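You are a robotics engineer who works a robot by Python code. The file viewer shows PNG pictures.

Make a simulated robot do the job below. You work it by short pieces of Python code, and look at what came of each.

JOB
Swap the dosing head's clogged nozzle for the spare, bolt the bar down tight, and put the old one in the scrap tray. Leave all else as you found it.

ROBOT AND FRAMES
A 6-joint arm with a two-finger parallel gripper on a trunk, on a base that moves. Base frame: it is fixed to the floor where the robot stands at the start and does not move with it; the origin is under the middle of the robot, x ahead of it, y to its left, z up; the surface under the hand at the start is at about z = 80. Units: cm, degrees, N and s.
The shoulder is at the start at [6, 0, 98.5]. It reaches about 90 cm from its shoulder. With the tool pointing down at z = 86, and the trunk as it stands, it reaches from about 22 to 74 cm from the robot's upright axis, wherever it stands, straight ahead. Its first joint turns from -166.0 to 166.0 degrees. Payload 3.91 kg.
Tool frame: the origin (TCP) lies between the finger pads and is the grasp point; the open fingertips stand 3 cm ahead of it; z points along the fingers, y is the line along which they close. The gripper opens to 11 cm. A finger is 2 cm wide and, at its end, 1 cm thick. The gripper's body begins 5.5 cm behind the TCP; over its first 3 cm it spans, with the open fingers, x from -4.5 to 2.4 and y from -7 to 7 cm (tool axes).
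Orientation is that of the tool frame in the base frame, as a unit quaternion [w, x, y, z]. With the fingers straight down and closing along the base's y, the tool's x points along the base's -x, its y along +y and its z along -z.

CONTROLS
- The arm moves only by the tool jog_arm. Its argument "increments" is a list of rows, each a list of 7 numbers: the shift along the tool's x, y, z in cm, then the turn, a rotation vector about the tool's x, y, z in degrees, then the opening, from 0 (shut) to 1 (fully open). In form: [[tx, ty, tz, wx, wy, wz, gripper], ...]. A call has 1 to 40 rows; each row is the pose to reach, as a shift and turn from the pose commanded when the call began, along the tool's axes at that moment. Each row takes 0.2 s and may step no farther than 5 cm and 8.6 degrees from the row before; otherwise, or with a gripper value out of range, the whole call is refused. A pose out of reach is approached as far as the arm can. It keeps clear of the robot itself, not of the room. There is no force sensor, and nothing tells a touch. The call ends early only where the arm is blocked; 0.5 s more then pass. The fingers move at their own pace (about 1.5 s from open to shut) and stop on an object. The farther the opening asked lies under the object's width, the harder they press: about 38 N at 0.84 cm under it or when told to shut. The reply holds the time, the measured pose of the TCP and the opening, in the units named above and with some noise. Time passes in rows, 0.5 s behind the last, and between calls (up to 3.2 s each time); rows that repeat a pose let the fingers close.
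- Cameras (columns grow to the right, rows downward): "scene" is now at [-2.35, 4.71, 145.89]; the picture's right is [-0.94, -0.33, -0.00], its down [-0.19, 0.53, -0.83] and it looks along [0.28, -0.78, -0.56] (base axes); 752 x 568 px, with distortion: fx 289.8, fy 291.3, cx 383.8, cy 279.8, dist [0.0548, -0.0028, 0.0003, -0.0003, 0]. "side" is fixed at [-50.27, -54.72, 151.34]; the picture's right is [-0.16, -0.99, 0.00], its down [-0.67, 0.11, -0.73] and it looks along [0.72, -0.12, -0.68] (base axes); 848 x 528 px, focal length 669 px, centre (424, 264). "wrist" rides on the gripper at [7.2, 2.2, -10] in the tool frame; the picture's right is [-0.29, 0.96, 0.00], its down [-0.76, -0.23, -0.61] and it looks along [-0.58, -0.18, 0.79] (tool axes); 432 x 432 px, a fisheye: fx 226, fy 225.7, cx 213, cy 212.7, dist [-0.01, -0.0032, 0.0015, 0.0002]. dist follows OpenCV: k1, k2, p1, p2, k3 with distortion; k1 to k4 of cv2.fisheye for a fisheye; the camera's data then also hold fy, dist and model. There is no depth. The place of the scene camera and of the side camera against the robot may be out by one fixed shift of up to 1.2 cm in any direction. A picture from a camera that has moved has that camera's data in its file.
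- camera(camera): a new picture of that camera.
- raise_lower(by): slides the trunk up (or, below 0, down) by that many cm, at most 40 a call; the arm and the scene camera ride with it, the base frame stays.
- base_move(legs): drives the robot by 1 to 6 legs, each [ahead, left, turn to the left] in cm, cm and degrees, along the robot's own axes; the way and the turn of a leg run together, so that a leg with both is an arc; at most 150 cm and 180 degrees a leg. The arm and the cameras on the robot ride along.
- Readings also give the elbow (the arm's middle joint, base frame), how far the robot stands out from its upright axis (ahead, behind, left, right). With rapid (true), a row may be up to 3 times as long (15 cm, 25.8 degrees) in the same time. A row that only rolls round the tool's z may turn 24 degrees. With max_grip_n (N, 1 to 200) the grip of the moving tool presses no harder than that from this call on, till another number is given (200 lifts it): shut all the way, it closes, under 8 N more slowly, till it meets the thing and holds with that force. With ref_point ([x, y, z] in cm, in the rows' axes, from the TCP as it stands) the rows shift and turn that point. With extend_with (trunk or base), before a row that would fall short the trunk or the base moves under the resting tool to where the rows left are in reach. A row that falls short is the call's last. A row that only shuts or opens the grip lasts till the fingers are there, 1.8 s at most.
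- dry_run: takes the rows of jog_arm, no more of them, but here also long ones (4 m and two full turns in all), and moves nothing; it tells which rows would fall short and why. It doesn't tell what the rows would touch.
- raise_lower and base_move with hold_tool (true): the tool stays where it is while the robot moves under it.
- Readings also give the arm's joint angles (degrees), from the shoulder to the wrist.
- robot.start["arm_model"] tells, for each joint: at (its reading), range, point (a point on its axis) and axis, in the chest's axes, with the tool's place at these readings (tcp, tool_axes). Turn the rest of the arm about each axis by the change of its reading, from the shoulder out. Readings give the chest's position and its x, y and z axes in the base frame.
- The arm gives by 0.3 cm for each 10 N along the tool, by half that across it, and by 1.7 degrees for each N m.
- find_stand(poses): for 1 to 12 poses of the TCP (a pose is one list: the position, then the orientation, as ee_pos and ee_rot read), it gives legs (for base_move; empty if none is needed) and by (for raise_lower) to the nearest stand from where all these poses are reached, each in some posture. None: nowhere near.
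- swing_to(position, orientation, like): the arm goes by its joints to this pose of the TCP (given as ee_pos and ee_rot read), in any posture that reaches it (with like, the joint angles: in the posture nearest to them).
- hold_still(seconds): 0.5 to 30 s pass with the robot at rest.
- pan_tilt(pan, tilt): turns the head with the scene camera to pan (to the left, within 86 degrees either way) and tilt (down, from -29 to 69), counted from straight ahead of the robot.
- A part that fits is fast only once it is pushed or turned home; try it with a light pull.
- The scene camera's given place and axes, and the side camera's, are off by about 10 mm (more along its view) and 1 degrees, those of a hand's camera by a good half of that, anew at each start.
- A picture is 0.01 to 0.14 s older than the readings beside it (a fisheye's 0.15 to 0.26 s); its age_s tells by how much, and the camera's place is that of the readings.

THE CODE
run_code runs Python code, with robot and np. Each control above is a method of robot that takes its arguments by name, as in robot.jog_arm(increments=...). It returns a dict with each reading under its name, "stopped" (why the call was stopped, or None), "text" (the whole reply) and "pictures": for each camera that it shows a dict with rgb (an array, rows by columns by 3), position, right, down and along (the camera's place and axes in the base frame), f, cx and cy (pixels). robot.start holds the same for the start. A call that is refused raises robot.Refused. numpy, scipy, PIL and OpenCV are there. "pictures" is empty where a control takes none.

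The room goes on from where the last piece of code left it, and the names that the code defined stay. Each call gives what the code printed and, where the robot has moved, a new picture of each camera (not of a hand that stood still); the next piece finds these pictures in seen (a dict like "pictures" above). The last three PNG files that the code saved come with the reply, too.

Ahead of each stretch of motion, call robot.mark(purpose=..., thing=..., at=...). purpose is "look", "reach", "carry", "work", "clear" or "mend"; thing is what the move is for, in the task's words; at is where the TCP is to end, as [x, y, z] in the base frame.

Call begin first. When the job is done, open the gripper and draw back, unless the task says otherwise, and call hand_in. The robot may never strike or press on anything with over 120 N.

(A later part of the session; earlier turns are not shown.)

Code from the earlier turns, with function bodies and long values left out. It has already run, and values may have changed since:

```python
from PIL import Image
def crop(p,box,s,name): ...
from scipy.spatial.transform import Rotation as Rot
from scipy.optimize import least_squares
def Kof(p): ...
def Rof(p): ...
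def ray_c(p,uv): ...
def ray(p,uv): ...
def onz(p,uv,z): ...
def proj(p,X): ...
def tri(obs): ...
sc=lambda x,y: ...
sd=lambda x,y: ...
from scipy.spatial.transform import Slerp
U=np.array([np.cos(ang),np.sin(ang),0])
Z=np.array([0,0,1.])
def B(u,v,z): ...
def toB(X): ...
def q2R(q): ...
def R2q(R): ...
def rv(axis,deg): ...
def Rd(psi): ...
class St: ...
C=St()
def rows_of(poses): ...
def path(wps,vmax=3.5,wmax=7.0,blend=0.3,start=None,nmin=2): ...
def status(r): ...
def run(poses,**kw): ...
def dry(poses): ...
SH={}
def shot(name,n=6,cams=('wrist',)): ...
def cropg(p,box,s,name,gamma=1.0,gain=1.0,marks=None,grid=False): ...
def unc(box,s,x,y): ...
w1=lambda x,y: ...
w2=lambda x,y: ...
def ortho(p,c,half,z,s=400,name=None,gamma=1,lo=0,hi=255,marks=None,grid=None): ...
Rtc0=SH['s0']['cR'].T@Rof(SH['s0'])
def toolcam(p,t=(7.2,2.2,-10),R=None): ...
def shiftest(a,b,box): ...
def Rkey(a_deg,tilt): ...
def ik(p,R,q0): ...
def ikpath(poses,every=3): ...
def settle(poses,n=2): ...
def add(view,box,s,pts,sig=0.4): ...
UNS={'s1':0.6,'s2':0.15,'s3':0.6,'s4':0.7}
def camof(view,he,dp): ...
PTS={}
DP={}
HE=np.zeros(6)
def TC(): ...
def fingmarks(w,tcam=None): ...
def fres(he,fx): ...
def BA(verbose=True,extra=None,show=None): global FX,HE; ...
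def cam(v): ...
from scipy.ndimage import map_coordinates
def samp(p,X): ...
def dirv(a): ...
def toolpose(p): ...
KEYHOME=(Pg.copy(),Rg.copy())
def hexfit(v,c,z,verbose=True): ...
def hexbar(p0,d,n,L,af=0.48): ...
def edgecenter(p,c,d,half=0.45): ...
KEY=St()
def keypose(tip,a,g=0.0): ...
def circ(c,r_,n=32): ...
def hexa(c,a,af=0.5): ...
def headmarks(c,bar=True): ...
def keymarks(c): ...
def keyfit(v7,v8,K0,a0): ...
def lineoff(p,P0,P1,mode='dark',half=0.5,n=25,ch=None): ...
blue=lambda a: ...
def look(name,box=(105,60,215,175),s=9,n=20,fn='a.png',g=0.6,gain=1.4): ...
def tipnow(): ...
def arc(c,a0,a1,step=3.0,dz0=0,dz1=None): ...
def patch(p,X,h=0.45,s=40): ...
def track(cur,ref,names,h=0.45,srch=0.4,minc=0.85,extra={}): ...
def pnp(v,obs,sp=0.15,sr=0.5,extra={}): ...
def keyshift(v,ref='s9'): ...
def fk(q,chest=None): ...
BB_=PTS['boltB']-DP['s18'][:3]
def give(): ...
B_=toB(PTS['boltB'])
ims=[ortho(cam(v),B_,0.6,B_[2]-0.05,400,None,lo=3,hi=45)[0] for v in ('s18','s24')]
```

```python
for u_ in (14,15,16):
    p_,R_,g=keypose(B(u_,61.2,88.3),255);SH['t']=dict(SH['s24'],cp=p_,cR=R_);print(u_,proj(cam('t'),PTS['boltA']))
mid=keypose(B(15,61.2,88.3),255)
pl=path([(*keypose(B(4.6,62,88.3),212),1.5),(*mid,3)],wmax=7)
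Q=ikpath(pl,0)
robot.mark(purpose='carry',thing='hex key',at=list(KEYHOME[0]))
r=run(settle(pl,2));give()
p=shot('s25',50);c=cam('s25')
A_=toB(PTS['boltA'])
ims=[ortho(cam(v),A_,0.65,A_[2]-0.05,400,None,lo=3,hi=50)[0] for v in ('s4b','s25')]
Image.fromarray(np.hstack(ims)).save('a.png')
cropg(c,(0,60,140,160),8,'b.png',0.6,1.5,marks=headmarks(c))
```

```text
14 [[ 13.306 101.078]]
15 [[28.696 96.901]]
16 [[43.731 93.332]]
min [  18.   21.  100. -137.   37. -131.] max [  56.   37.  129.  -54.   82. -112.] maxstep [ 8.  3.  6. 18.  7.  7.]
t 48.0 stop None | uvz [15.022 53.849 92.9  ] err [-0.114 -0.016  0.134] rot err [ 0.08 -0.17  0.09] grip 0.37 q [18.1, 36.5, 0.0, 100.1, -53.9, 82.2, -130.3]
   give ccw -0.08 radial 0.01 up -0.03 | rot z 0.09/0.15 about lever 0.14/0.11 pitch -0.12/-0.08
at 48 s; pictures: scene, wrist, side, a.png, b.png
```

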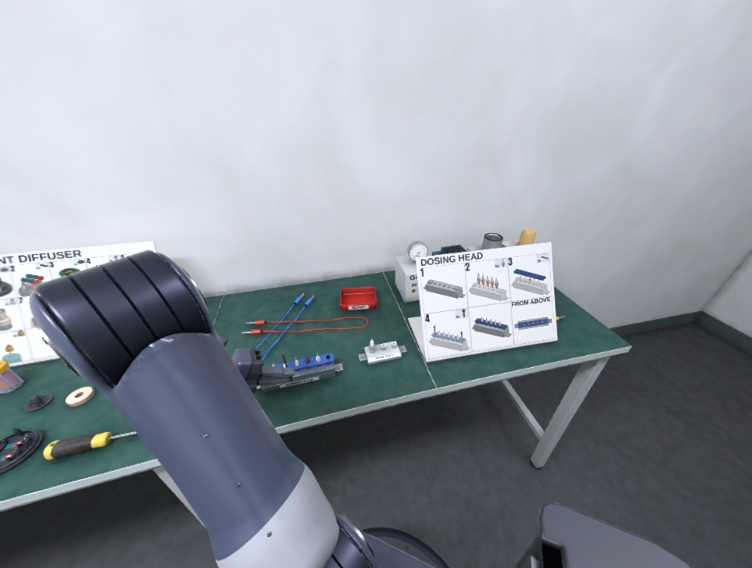

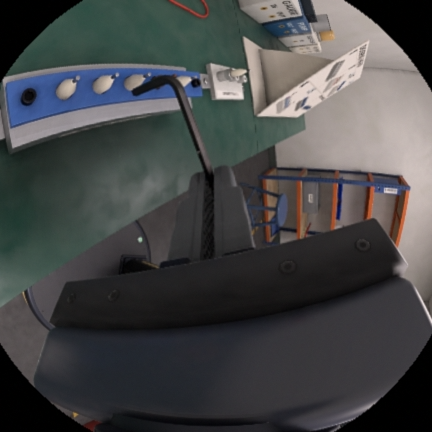

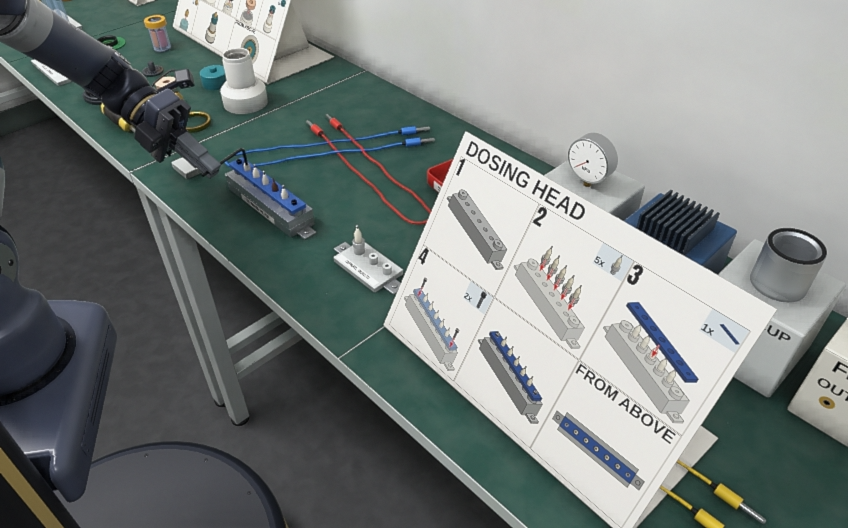

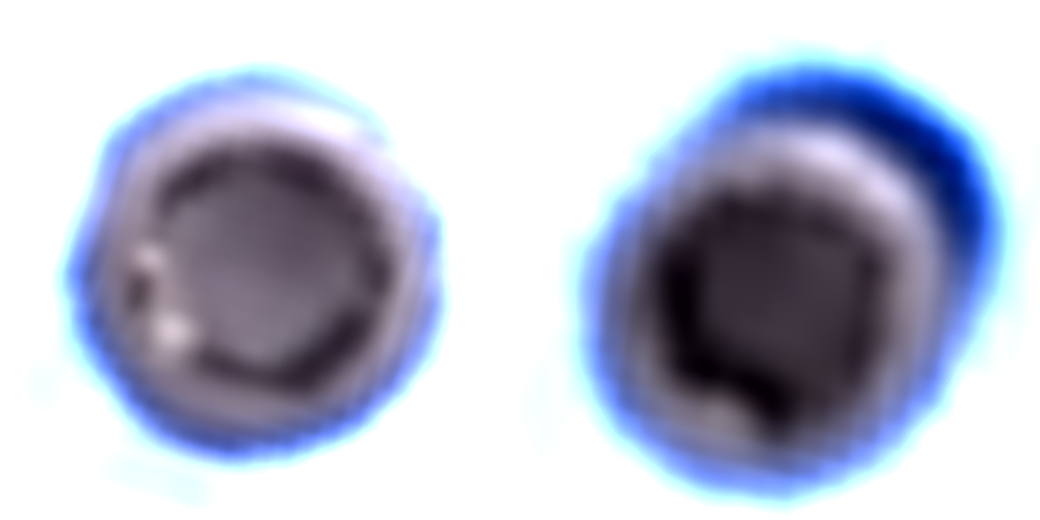

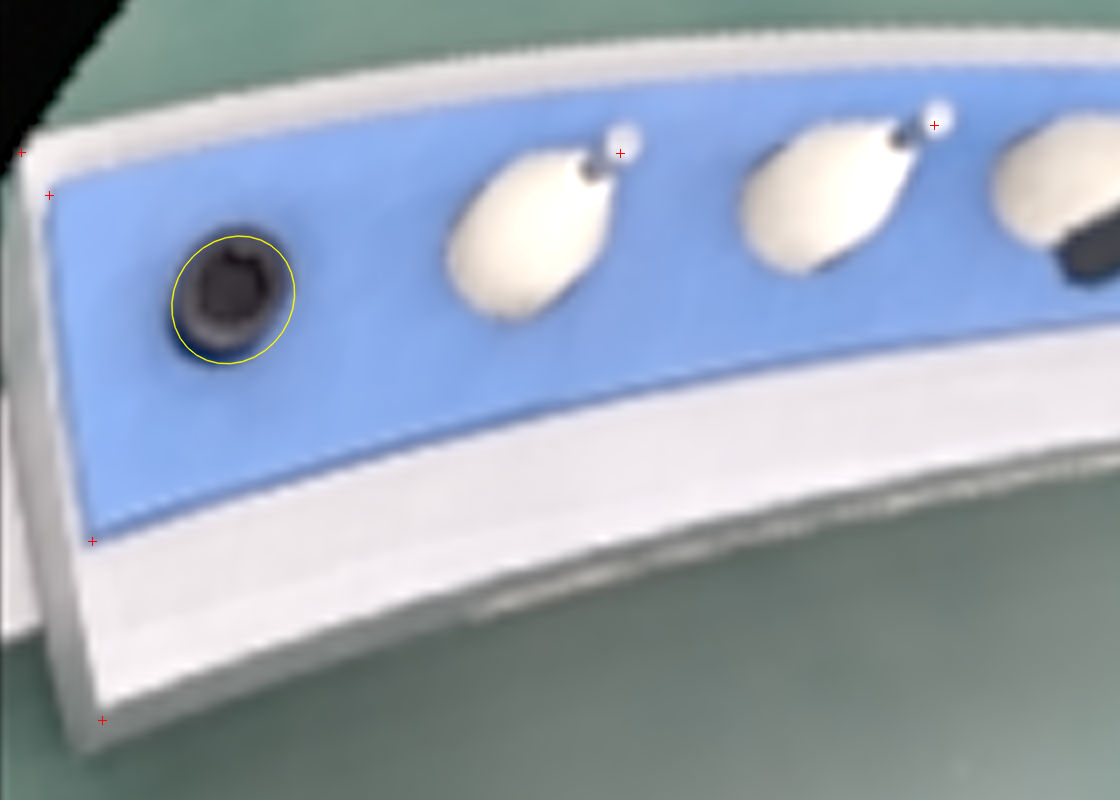

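```python
Ph,Rh=KEYHOME
Rm=Slerp([0,1],Rot.from_matrix([Rh@rv([0,0,1],-88),C.R@rv([0,0,1],82)]))(0.5).as_matrix()
pl=path([(B(27,58,93),Rm,0),(B(34,62.5,89.5),Rh@rv([0,0,1],-15),0),(Ph+2*Z,Rh,0),(Ph+0.03*Z,Rh,0,0.8)],wmax=8.0)
Q=ikpath(pl,0)
print([toB(p_+R_@KEY.tip).round(1).tolist() for p_,R_,g in pl[::2]])
robot.mark(purpose='carry',thing='hex key',at=list(Ph))
r=run(settle(pl,1))
p=shot('s26',10)
Image.fromarray(np.hstack([cropg(SH[q],(125,45,255,230),5,None,0.7) for q in ('s7','s26')])).save('a.png')
```

```text
min [  14.   37.   56.  -53.   81. -127.] max [ 18.  60.  99. -25.  89.  40.] maxstep [0. 3. 3. 2. 1. 8.]
[[15.3, 61.6, 88.7], [16.3, 62.8, 90.2], [17.1, 63.6, 91.7], [17.9, 63.8, 93.1], [18.6, 63.6, 94.1], [19.6, 62.9, 94.9], [20.2, 62.0, 94.8], [20.9, 60.8, 93.9], [22.1, 59.5, 92.7], [23.7, 58.4, 91.2], [25.9, 57.5, 89.4], [28.6, 57.2, 86.2], [30.2, 57.3, 82.7], [30.2, 57.3, 81.5]]
t 53.8 stop None | uvz [35.34  63.991 83.7  ] err [-0.141  0.226  0.123] rot err [0.13 0.   0.29] grip 0.37 q [15.6, 60.1, 0.0, 56.5, -25.2, 81.5, 40.2]
at 54 s; pictures: scene, wrist, side, a.png
```

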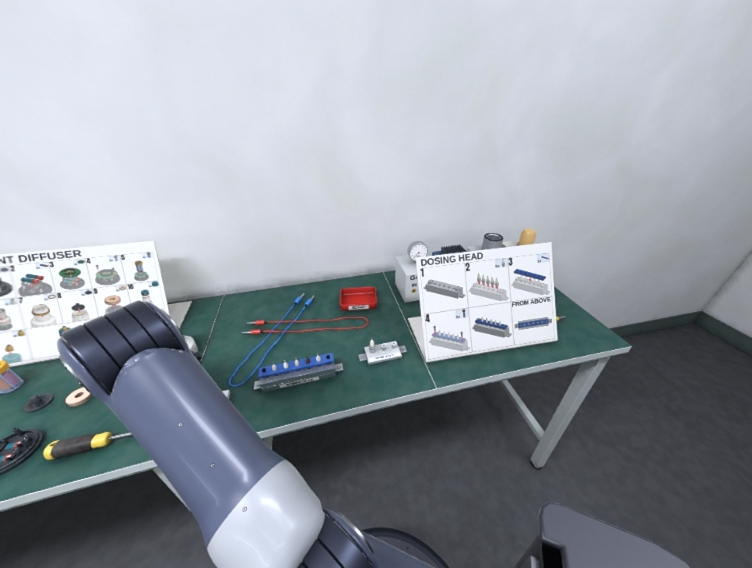

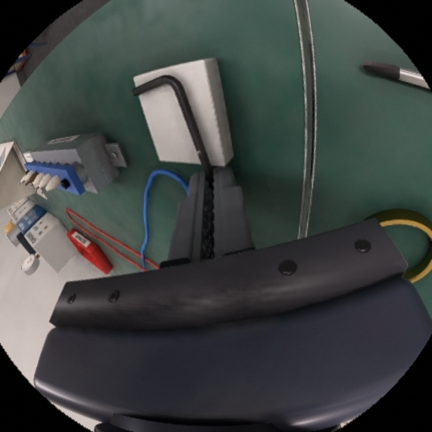

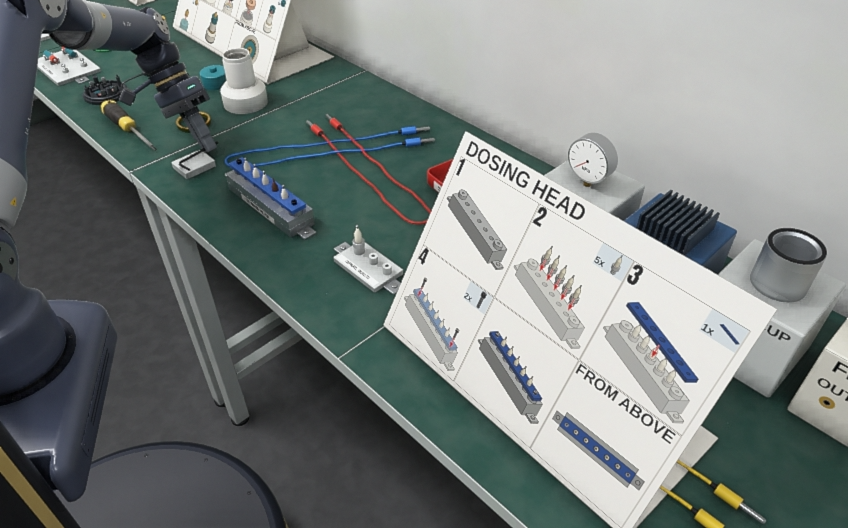

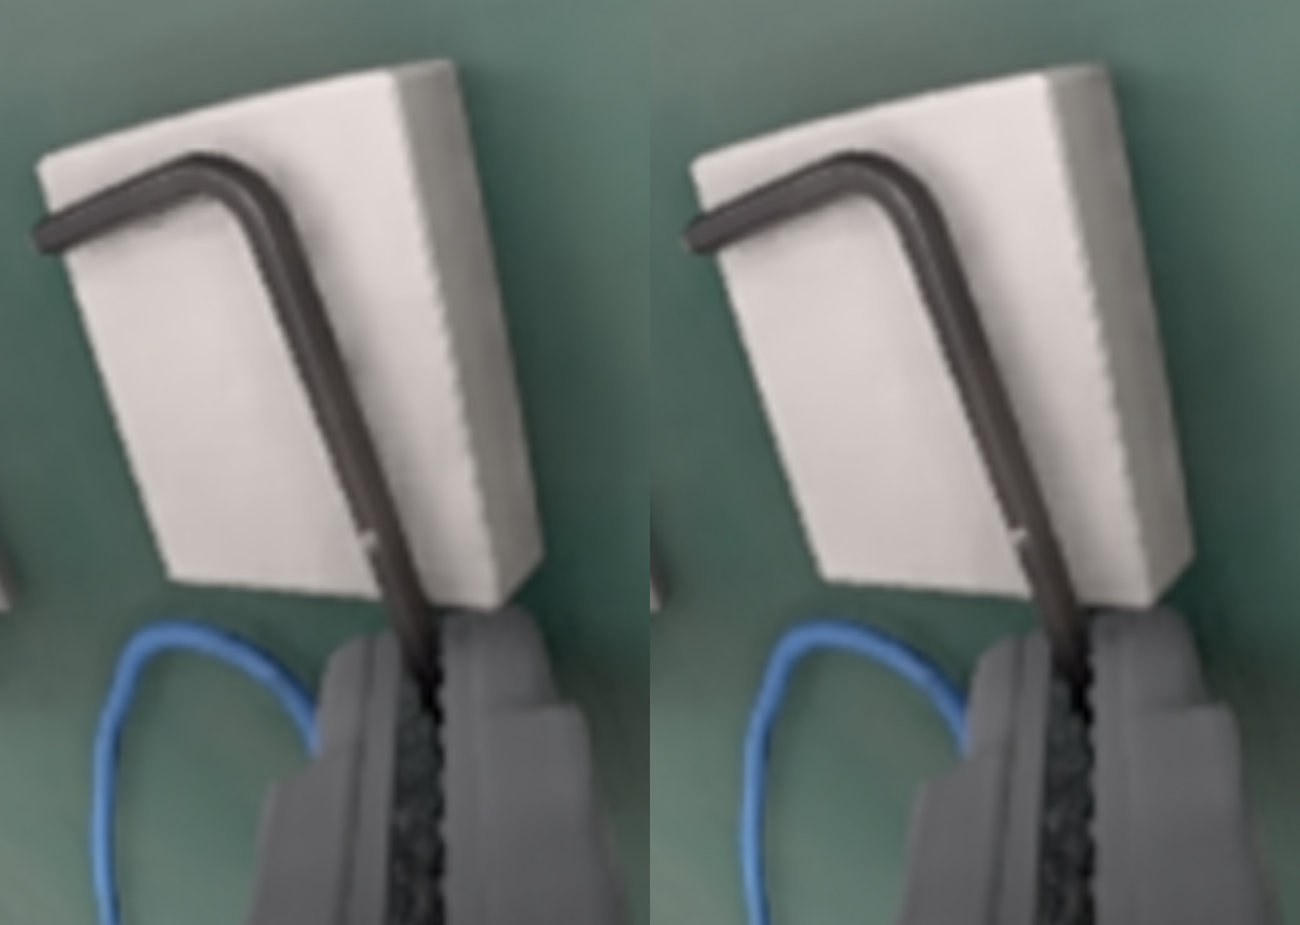

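```python
def rows_of(poses):
    out=[];prev=np.zeros(3)
    for p,R,g in poses:
        w=Rot.from_matrix(C.R.T@R).as_rotvec();n=np.linalg.norm(w)
        if n>1e-6:
            cands=[w/n*(n+2*np.pi*k) for k in (-1,0,1)];w=min(cands,key=lambda c:np.linalg.norm(c-prev))
        prev=w
        out.append([*(C.R.T@(p-C.p)),*np.degrees(w),float(np.clip(g,0,1))])
    return [[float(x) for x in r] for r in out]
GO=1.22/11
robot.mark(purpose='clear',thing='hex key',at=list(Ph-3*Rh[:,2]))
r=run([(Ph+0.03*Z,Rh,0.095)]*2+path([(Ph-3*Rh[:,2],Rh,0.095,1.5)],start=(Ph+0.03*Z,Rh,0.095)))
A_=PTS['boltA'].copy();zbar=np.mean([PTS[n][2] for n in ('barA1','barA2','barB1','barB2')]);print(zbar)
q,_=ik(np.r_[A_[:2],88],Rd(124),C.last['joint angles']);print(q)
psiA0=180-q[0]-164;print(psiA0)
hov=np.r_[A_[:2],zbar+3+1.5]
pl=path([(B(31,63,91.5),Rkey(82.7,15)@rv([0,0,1],45),GO),(hov+2.2*Z+0.6*U,Rd(psiA0+12),GO),(hov,Rd(psiA0),GO,1.2)],wmax=8.2)
Q=ikpath(pl,0)
robot.mark(purpose='reach',thing='bolt',at=list(hov-1.4*Z))
r=run(settle(pl,2))
p=shot('s27',20);c=cam('s27')
cropg(c,(120,60,300,260),5.5,'a.png',0.6,1.3,marks=headmarks(c)+fingmarks(p['grip']))
```

```text
t 55.4 stop None | uvz [36.853 63.538 86.22 ] err [-0.117 -0.036  0.075] rot err [ 0.22 -0.06  0.26] grip 1.08 q [14.4, 59.2, 0.0, 53.4, -24.6, 85.6, 39.5]
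84.9683771739333
[39.767 38.468  0.    83.698  0.089 57.828 16.195]
-23.766661541696493
min [ 15.  36.  55. -24.  60.  43.] max [ 40.  58.  83.   0.  85. 164.] maxstep [2. 3. 3. 2. 2. 7.]
t 60.4 stop None | uvz [20.66  62.893 89.63 ] err [-0.128  0.153  0.162] rot err [ 0.24 -0.08  0.11] grip 1.08 q [39.7, 37.0, 0.0, 82.7, 0.1, 60.4, 163.9]
at 60 s; pictures: scene, wrist, side, a.png
```

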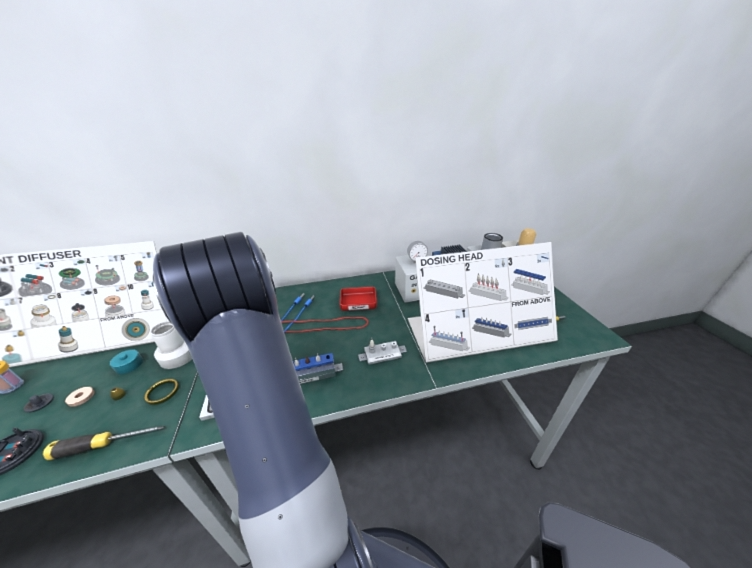

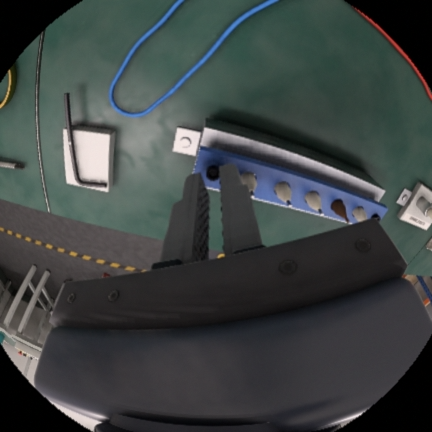

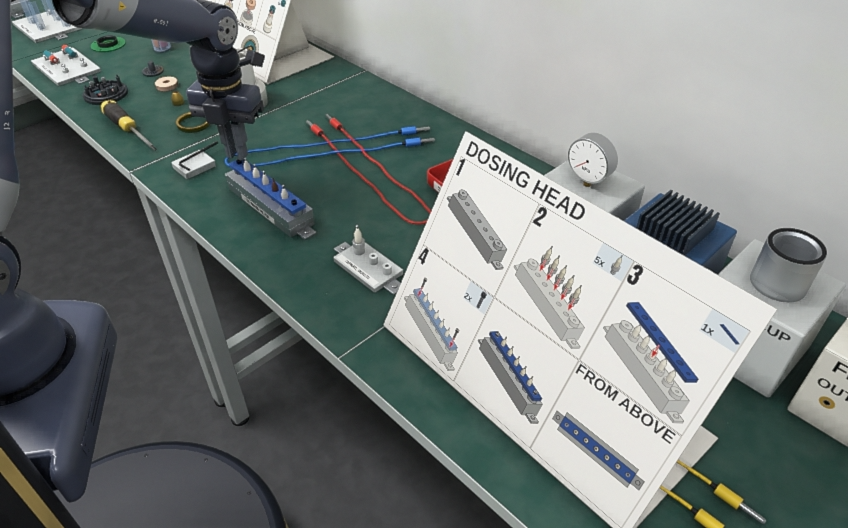

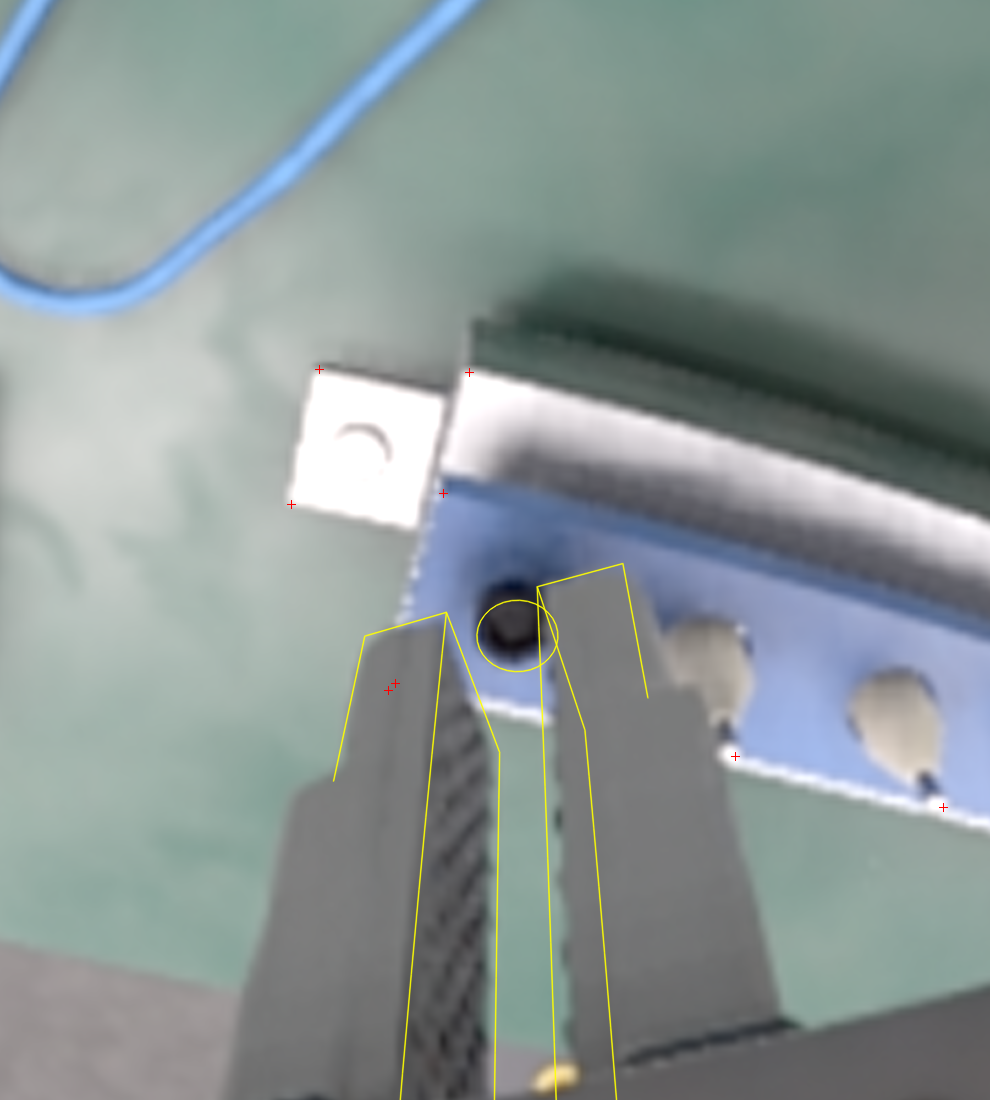

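```python
s27=SH['s27']
cropg(s27,(55,110,225,205),7,'a.png',0.9)
cropg(s27,(262,160,432,250),7,'b.png',0.7)
```

```text
at 60 s; pictures: a.png, b.png
```

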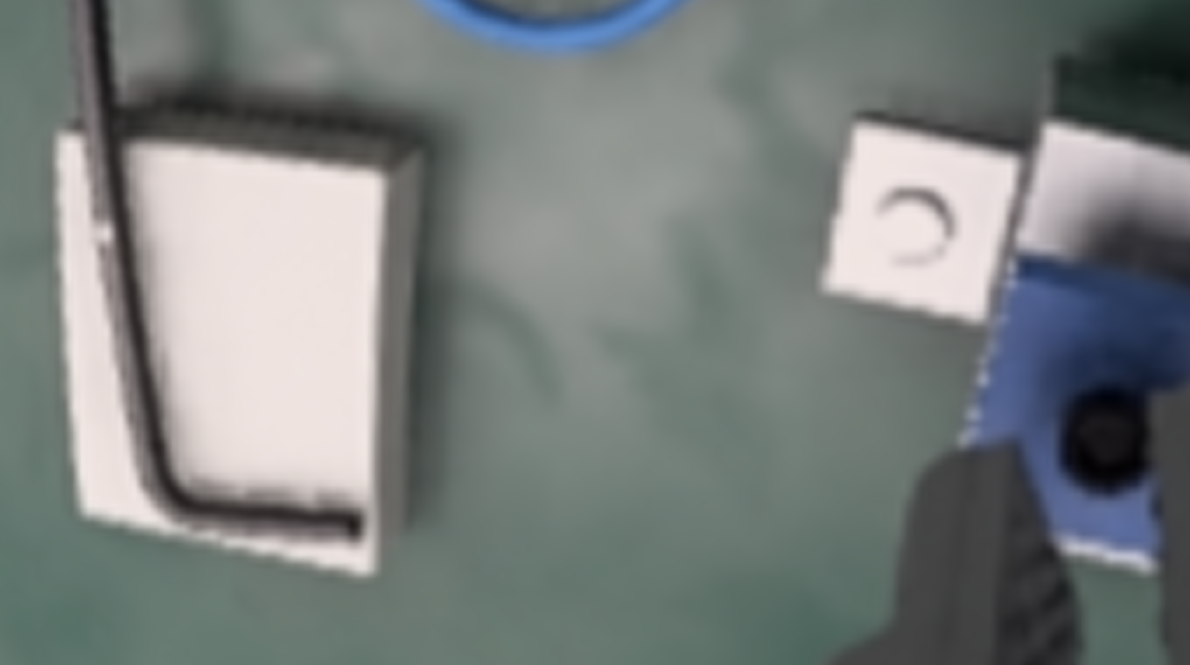

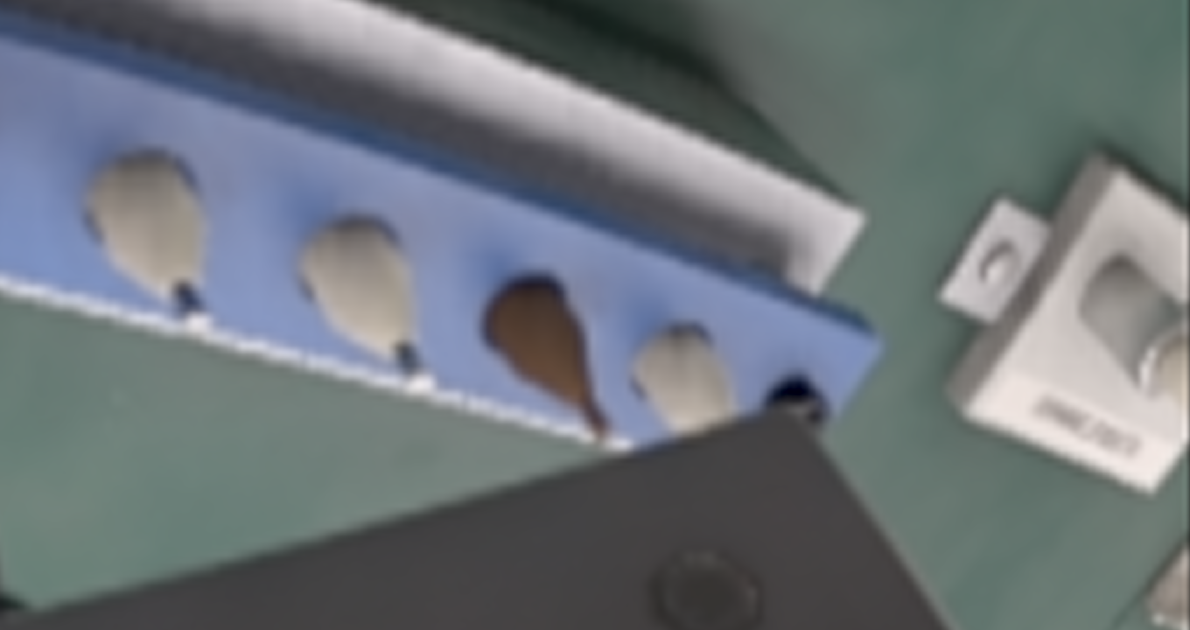

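```python
add('s27',(55,110,0,0),7,dict(kR2=(55,131),kL2=(386,171),kR1=(80,513),kL1=(375,577),tabA2=(856,118),tabA1=(822,289),bodA2=(1043,119),barA2=(1018,277,.7),boltA=(1110,450,.6)))
add('s27',(262,160,0,0),7,dict(bodB2=(866,215),barB2=(884,344,.6),n2=(197,322,.6),n3=(421,383,.6),stR2=(1001,197),stR1=(937,295),spR2=(1115,165),spR1=(964,413),spL1=(1153,493)))
UNS.update(s27=0.04)
BA(show=['boltA','boltB','n1','n4','spare','post1','post2','barA1','barB2'])
c=cam('s27');print('bolt in tool',c['Rt'].T@(PTS['boltA']-c['pt']))
```

```text
s5 rms 0.30 d [ 0.06 -0.01  0.01] [ 0.03 -0.17  0.12] {}
s4b rms 0.30 d [-0.01 -0.08 -0.04] [ 0.03 -0.08 -0.09] {'barB2': (-1.3, -0.7)}
s2 rms 0.18 d [ 0.17  0.37 -0.23] [-0.06 -0.    0.13] {}
s3 rms 0.30 d [ 0.02  0.01 -0.1 ] [ 0.18 -0.07  0.08] {}
s4 rms 0.26 d [-0.71 -0.12 -0.05] [ 0.13 -0.19 -0.16] {}
s1 rms 0.23 d [ 0.19  0.05 -0.02] [-0.    0.06 -0.01] {}
s0 rms 0.33 d [ 0.22 -0.08  0.09] [-0.01  0.04  0.05] {}
s2_side rms 0.34 d [-0.3   0.78  1.51] [ 0.45 -0.06 -0.51] {'kL1': (-1.2, 0.5), 'spR1': (-0.9, -0.0)}
s6 rms 0.39 d [-0.    0.01  0.02] [-0.   -0.01 -0.03] {}
s7 rms 0.24 d [0.01 0.02 0.03] [ 0.02 -0.02  0.01] {}
s8 rms 0.38 d [-0.    0.06 -0.15] [-0.03  0.1   0.04] {}
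s9 rms 0.20 d [-0.02  0.01  0.01] [-0.   -0.01 -0.02] {}
s18 rms 0.29 d [-0.   -0.01 -0.02] [ 0.01 -0.04  0.06] {}
s17 rms 0.28 d [-0.01  0.01  0.01] [-0.04 -0.1   0.08] {}
s27 rms 0.32 d [-0.04 -0.02  0.03] [ 0.02 -0.03 -0.  ] {}
HE [-0.251 -0.136  0.223] [-0.199  0.486  0.427] +- [0.027 0.022 0.039] [0.07  0.09  0.081] FX [0.933 2.991 0.111 0.935 1.476 0.063]
barA1 [22.12 61.38 84.99]; barB2 [ 3.17 64.05 85.  ]; boltA [20.81 62.74 85.55]; boltB [ 4.48 62.7  85.55]; n1 [18.21 62.74 87.29]; n4 [ 9.85 62.7  87.29]; post1 [-14.95  65.38  82.35]; post2 [-11.78  65.38  82.35]; spare [-8.26 65.4  86.29]; 
bolt in tool [ 0.049 -0.039  3.95 ]
at 60 s; pictures: none, as the robot has not moved
```

```python
zbar=np.mean([PTS[n][2] for n in ('barA1','barA2','barB1','barB2')])
XA=PTS['boltA']+B(0.025,0.01,0)
def at(X,z): return np.r_[X[:2],z]
def roll(X,z0,z1,p0,p1,g,step=23.6):
    n=int(np.ceil(abs(p1-p0)/step));return [(at(X,z0+(z1-z0)*k/n),Rd(p0+(p1-p0)*k/n),g) for k in range(1,n+1)]
zA=zbar+3.09
robot.mark(purpose='reach',thing='bolt',at=list(at(XA,zA)))
r=run(settle(path([(at(XA,zA),Rd(psiA0),GO,0.6)]),1)+[(at(XA,zA),Rd(psiA0),0)]*2)
shot('s28',10)
robot.mark(purpose='work',thing='bolt',at=list(at(XA,zA+0.07)))
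r=run(settle(roll(XA,zA,zA+0.07,psiA0,psiA0+328,0),1))
p=shot('s29',10)
Image.fromarray(np.hstack([cropg(cam(v),(170,145,260,235),7,None,0.6,1.6,marks=headmarks(cam(v))) for v in ('s28','s29')])).save('a.png')
```

```text
t 62.2 stop None | uvz [20.811 62.851 88.17 ] err [-0.024  0.097  0.086] rot err [ 0.09 -0.4   0.23] grip 0.86 q [39.5, 38.3, 0.0, 83.4, -0.3, 58.3, 164.3]
t 65.6 stop None | uvz [20.635 62.913 88.21 ] err [-0.199  0.159  0.056] rot err [ 0.1  -0.05  0.07] grip 0.86 q [39.6, 38.2, 0.0, 83.5, 0.0, 58.2, -163.9]
at 66 s; pictures: scene, wrist, side, a.png
```

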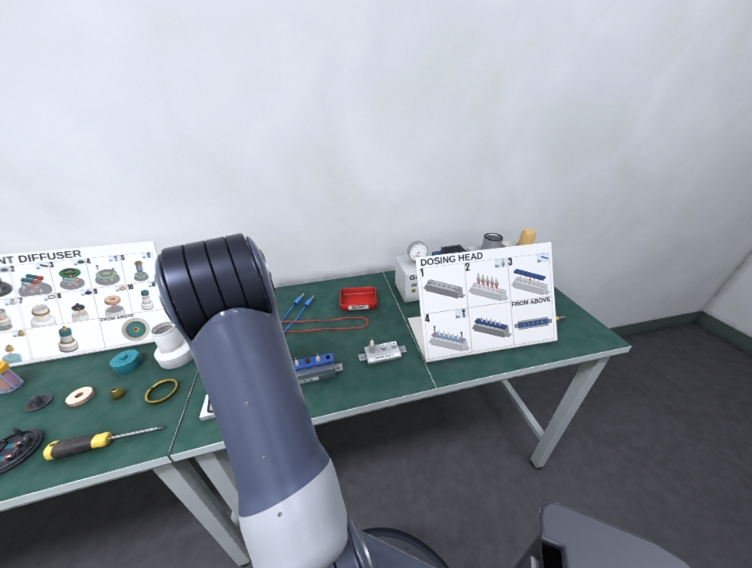

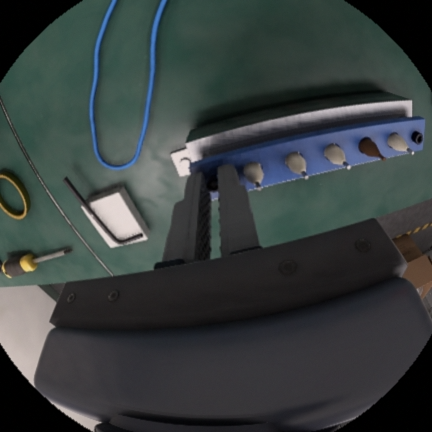

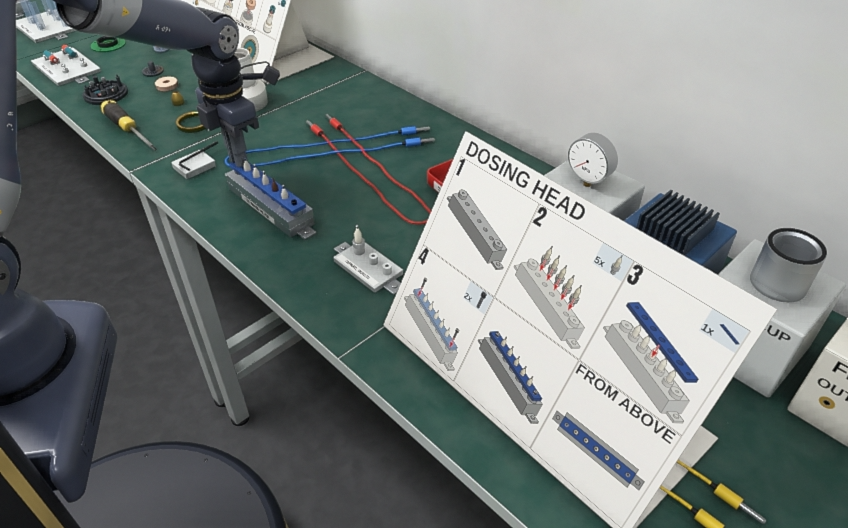

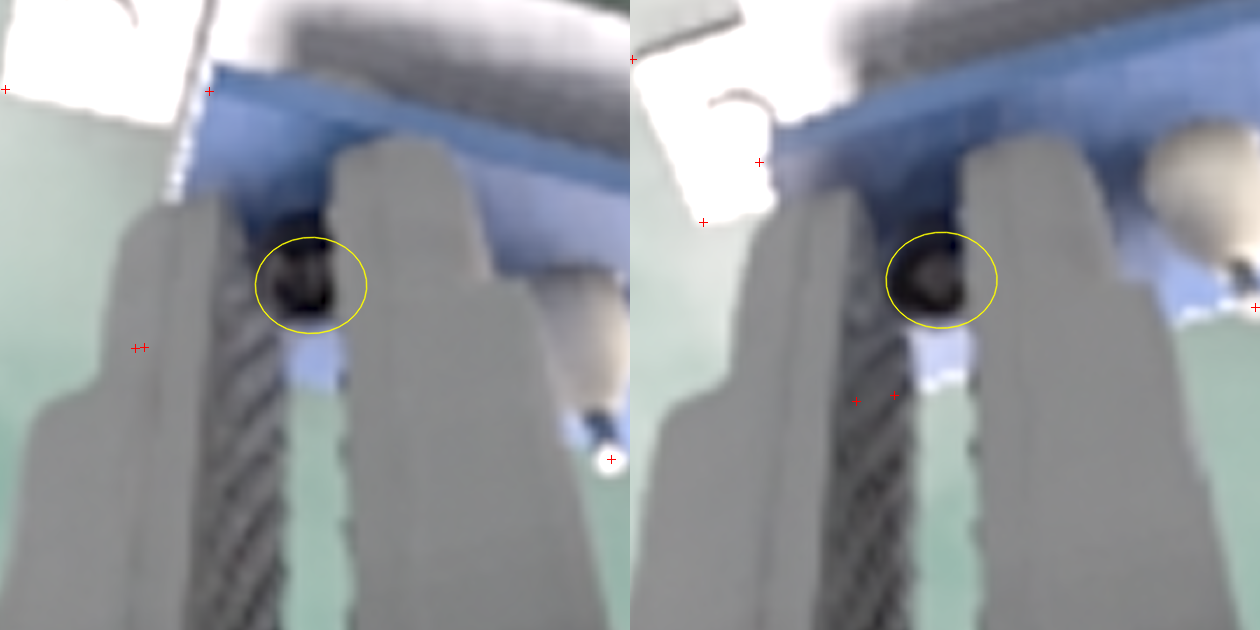

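```python
def stroke(X,z0,z1,pa,pb,zb=None):
    """now gripping at pb: open, wind back to pa, close, turn to pb"""
    zc=C.p[2]
    ps=[(at(X,zc),Rd(pb),GO)]+roll(X,zc,z0,pb,pa,GO)+[(at(X,z0),Rd(pa),GO),(at(X,z0),Rd(pa),0)]+roll(X,z0,z1,pa,pb,0)
    return run(ps)
z=C.p[2]
for k in range(3):
    r=stroke(XA,z,z+0.073,psiA0,psiA0+328);z+=0.073
    if r['stopped']: break
p=shot('s30',20);ps=shot('s30',20,('side',))
Image.fromarray(np.hstack([cropg(cam(v),(170,145,260,235),7,None,0.6,1.6,marks=headmarks(cam(v))) for v in ('s29','s30')])).save('a.png')
cropg(ps,(215,135,265,180),16,'b.png',0.7)
```

```text
t 72.8 stop None | uvz [20.723 62.803 88.3  ] err [-0.112  0.049  0.073] rot err [ 0.1  -0.05  0.07] grip 0.81 q [39.6, 38.1, 0.0, 83.4, 0.0, 58.4, -163.9]
t 80.3 stop None | uvz [20.736 62.836 88.31 ] err [-0.099  0.082  0.01 ] rot err [-0.11 -0.2   0.38] grip 0.88 q [39.5, 38.0, 0.0, 83.5, -0.3, 58.3, -164.0]
t 87.4 stop None | uvz [20.741 62.864 88.43 ] err [-0.093  0.11   0.057] rot err [-0.3   0.16  0.23] grip 0.81 q [39.6, 37.9, 0.0, 83.5, 0.1, 58.3, -164.1]
at 87 s; pictures: scene, wrist, side, a.png, b.png
```

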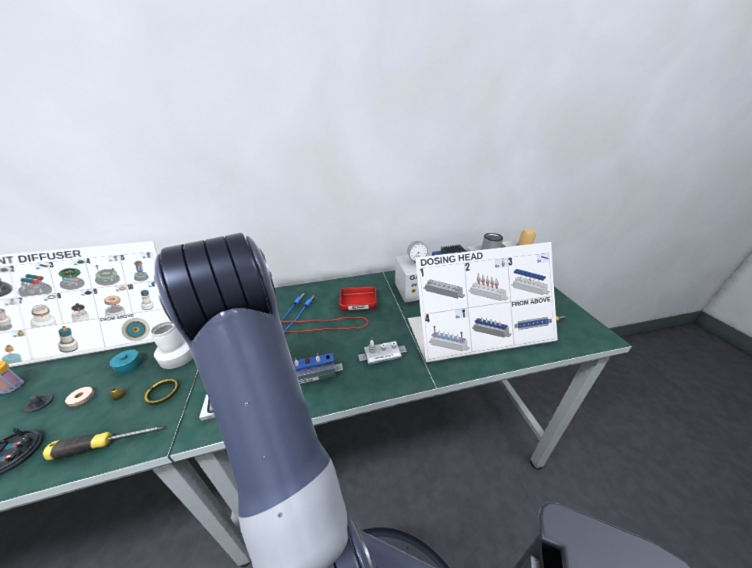

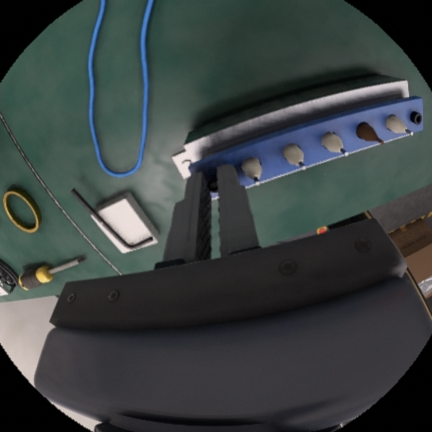

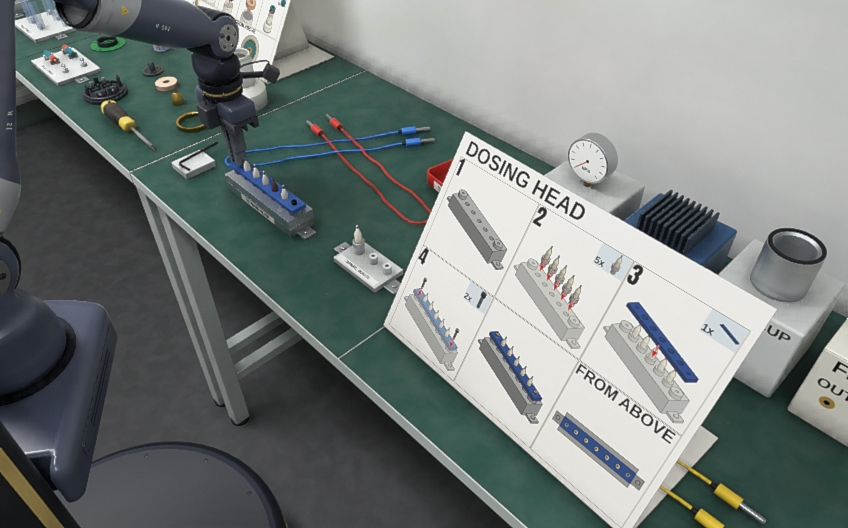

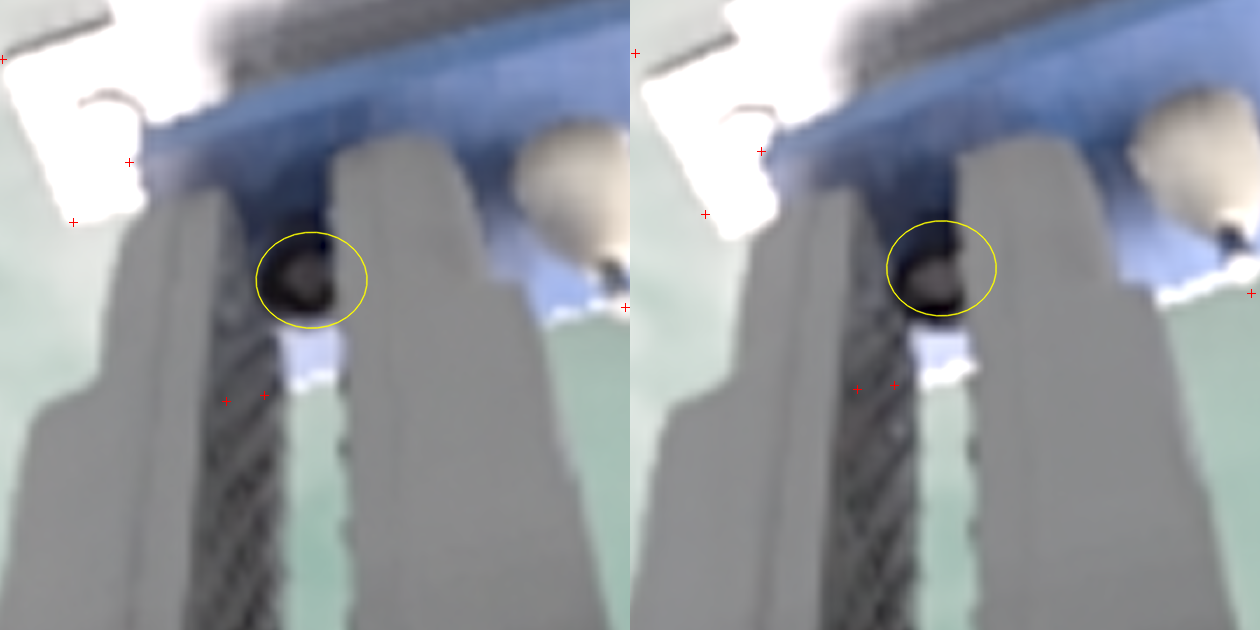

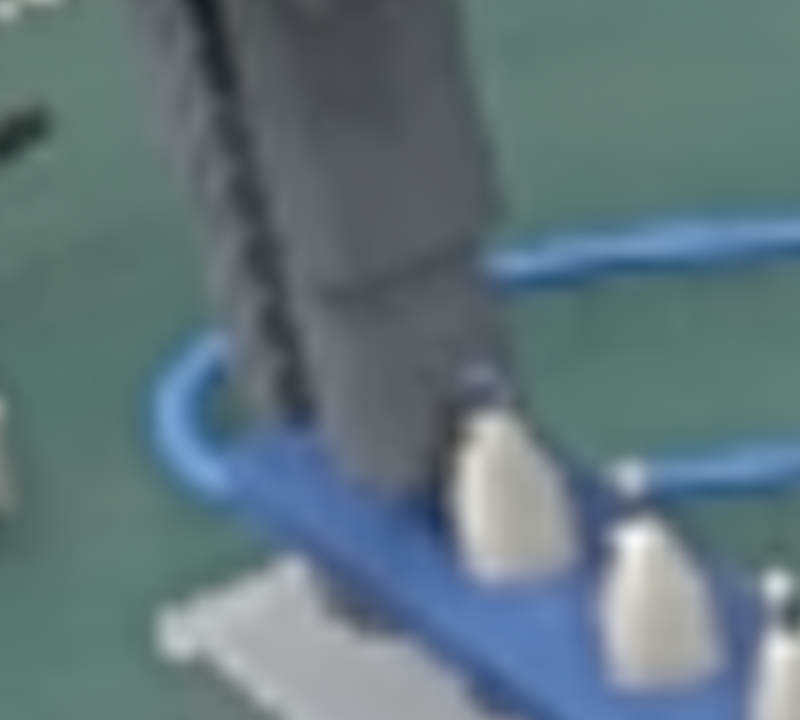

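```python
def boltrow(v,show=False):
    """lower edge of the dark head in the strip between the fingers -> tool z of the head's top"""
    g=SH[v]['f32'].mean(2);ys=np.arange(183,204,0.1)
    tcm=TC();xs=np.array([proj(tcm,[0,0,2.4])[0][0]+dx for dx in (-0.5,0.5,1.5)])
    pr=np.mean([map_coordinates(g,[ys,np.full_like(ys,x)],order=3) for x in xs],0)
    gr=np.gradient(np.log(np.maximum(pr,3)));i=np.argmax(gr);y=ys[i]
    zz=np.linspace(0,4,401);th=np.radians(np.arange(120,240,4))
    yy=np.array([proj(tcm,np.c_[0.425*np.cos(th),0.425*np.sin(th),np.full(len(th),z)])[:,1].max() for z in zz])
    return y,zz[np.argmin(abs(yy-y))]
for v in ('s28','s29','s30'): y,zt=boltrow(v);print(v,y,zt,'top z',SH[v]['cp'][2]-zt)
def stroke(X,z0,z1,pa,pb,ns=2):
    zc=C.p[2]
    ps=[(at(X,zc),Rd(pb),GO)]+roll(X,zc,z0,pb,pa,GO)+[(at(X,z0),Rd(pa),GO),(at(X,z0),Rd(pa),0)]+roll(X,z0,z1,pa,pb,0)
    return run(settle(ps,ns))
z=C.p[2]+0.05
r=stroke(XA,z,z+0.11,psiA0,psiA0+328)
p=shot('s31',20);y,zt=boltrow('s31');print(y,zt,'top z',C.p[2]-zt,'fk z',fk(r['joint angles'])[0][2]-C.p[2])
Image.fromarray(np.hstack([cropg(cam(v),(170,145,260,235),7,None,0.6,1.6,marks=headmarks(cam(v))) for v in ('s30','s31')])).save('a.png')
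```

```text
s28 189.09999999999965 2.7600000000000002 top z 85.32423180713667
s29 188.99999999999966 2.77 top z 85.38423180713667
s30 189.39999999999964 2.72 top z 85.65323180713665
t 94.6 stop None | uvz [20.667 62.813 88.68 ] err [-0.168  0.059  0.147] rot err [ 0.05 -0.15  0.07] grip 0.85 q [39.5, 37.9, 0.0, 83.3, -0.2, 58.9, -163.7]
189.39999999999964 2.72 top z 85.81323180713665 fk z 0.12199987037747917
at 95 s; pictures: scene, wrist, side, a.png
```

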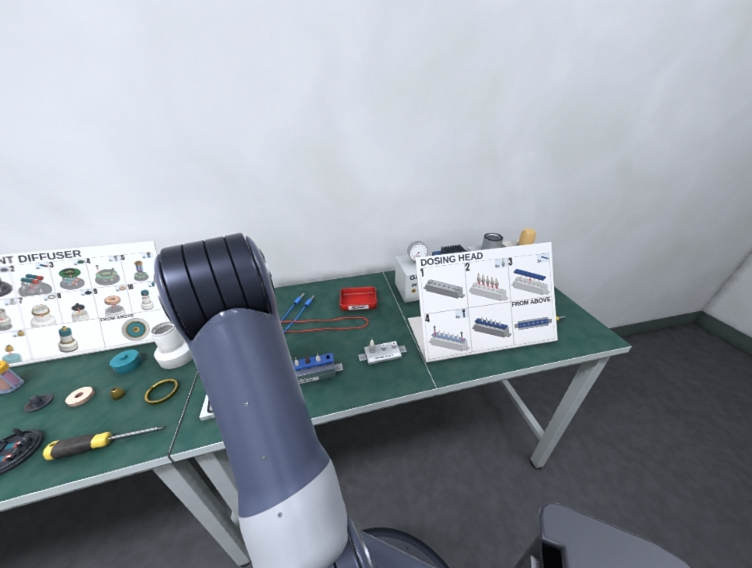

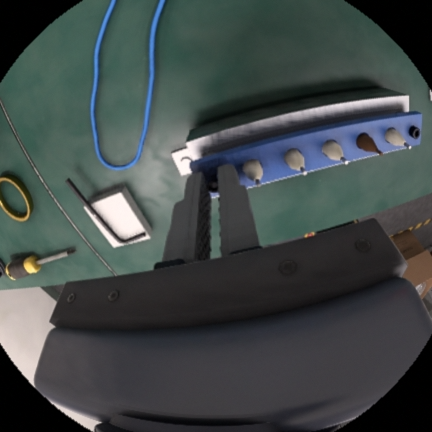

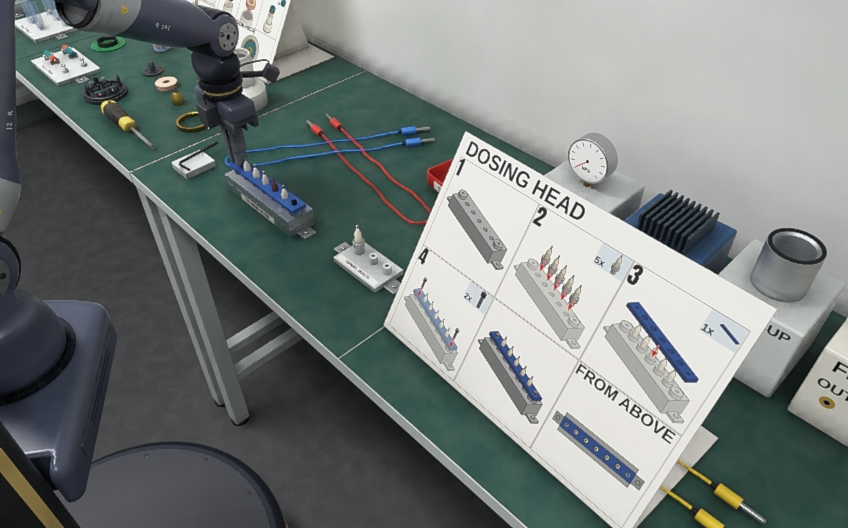

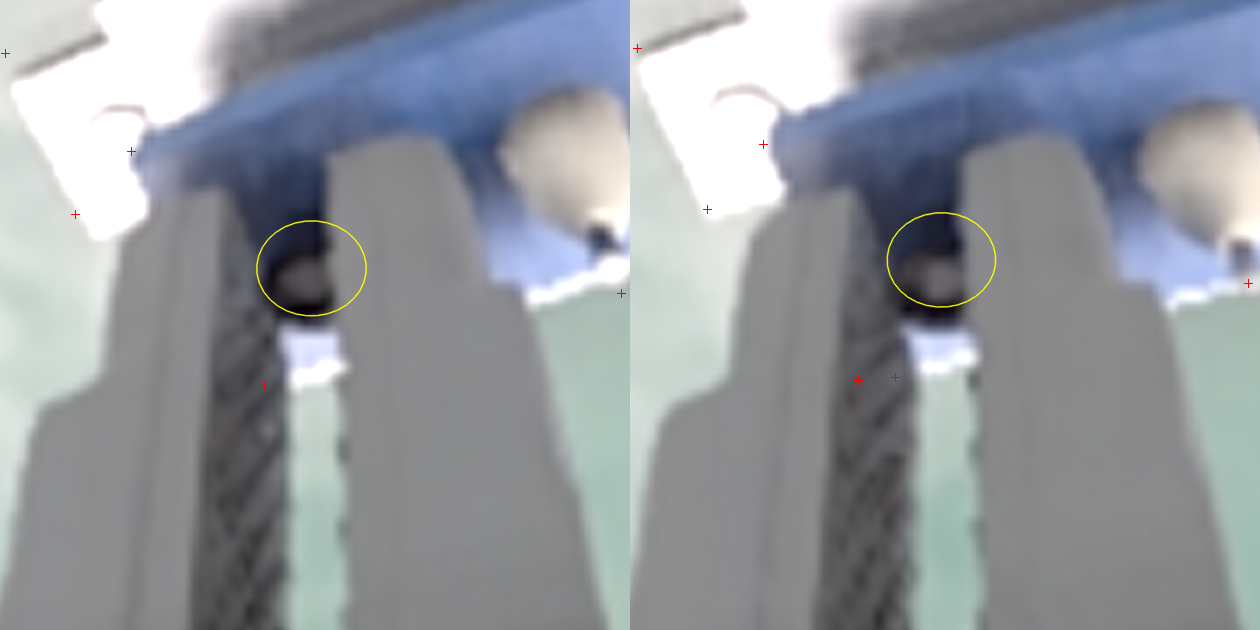

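```python
def handdz(v,ref):
    """height of the hand against view ref, beyond what was commanded (cm)"""
    DP.pop(v,None);obs=track(cam(v),cam(ref),['tabA1','tabA2','bodA2','bodB2','barB2','n2','n3','n5','n4','kL2','kL1','kR1','boltB'],srch=0.7,minc=0.8)
    toolpose(SH[v]);ns=list(obs);X=np.array([PTS[n] for n in ns]);uv=np.array([obs[n] for n in ns])
    f=lambda d:np.r_[(proj(camof(v,HE,d),X)-uv).ravel()/0.25,d[:2]/0.05,d[2]/0.5,d[3:5]/np.radians(0.2),d[5]/np.radians(3)]
    s=least_squares(f,np.zeros(6),loss='soft_l1');DP[v]=s.x;return s.x[2],len(ns),np.degrees(s.x[5])
print('s31 vs s27',handdz('s31','s27'))
zg=C.p[2]-0.03   # hand height that matches the bolt
NS=5
def pullstroke(X,zg,psi0,ref,name,pull=0.18):
    r=stroke(X,zg,zg+0.091+pull*0,psi0,psi0+328,ns=0) if pull==0 else None
    if pull:
        zc=C.p[2];pa,pb=psi0,psi0+328
        ps=[(at(X,zc),Rd(pb),GO)]+roll(X,zc,zg,pb,pa,GO)+[(at(X,zg),Rd(pa),GO),(at(X,zg),Rd(pa),0)]+roll(X,zg,zg+0.091+pull*0.5,pa,pb,0)+[(at(X,zg+0.091+pull),Rd(pb),0)]*3
        r=run(ps)
    shot(name,12);d=handdz(name,ref);y,zt=boltrow(name)
    print('   cmd z %.2f dz %.2f (n %d roll %.1f) fk %.2f bolt tool z %.2f top %.2f'%(C.p[2],d[0],d[1],d[2],fk(r['joint angles'])[0][2]-C.p[2]-0.16,zt,C.p[2]+d[0]-zt));return d[0],r
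d,r=pullstroke(XA,zg,psiA0,'s31','s32');zg+=0.091;NS+=1
```

```text
s31 vs s27 (np.float64(-0.0928093736068012), 10, np.float64(-1.146226973092926))
t 102.0 stop None | uvz [20.783 62.856 88.83 ] err [-0.052  0.103  0.056] rot err [ 0.2  -0.11 -0.18] grip 0.82 q [39.6, 37.7, 0.0, 83.1, 0.0, 59.3, -163.7]
   cmd z 88.77 dz -0.11 (n 13 roll -0.0) fk -0.02 bolt tool z 2.76 top 85.91
at 102 s; pictures: scene, wrist, side
```

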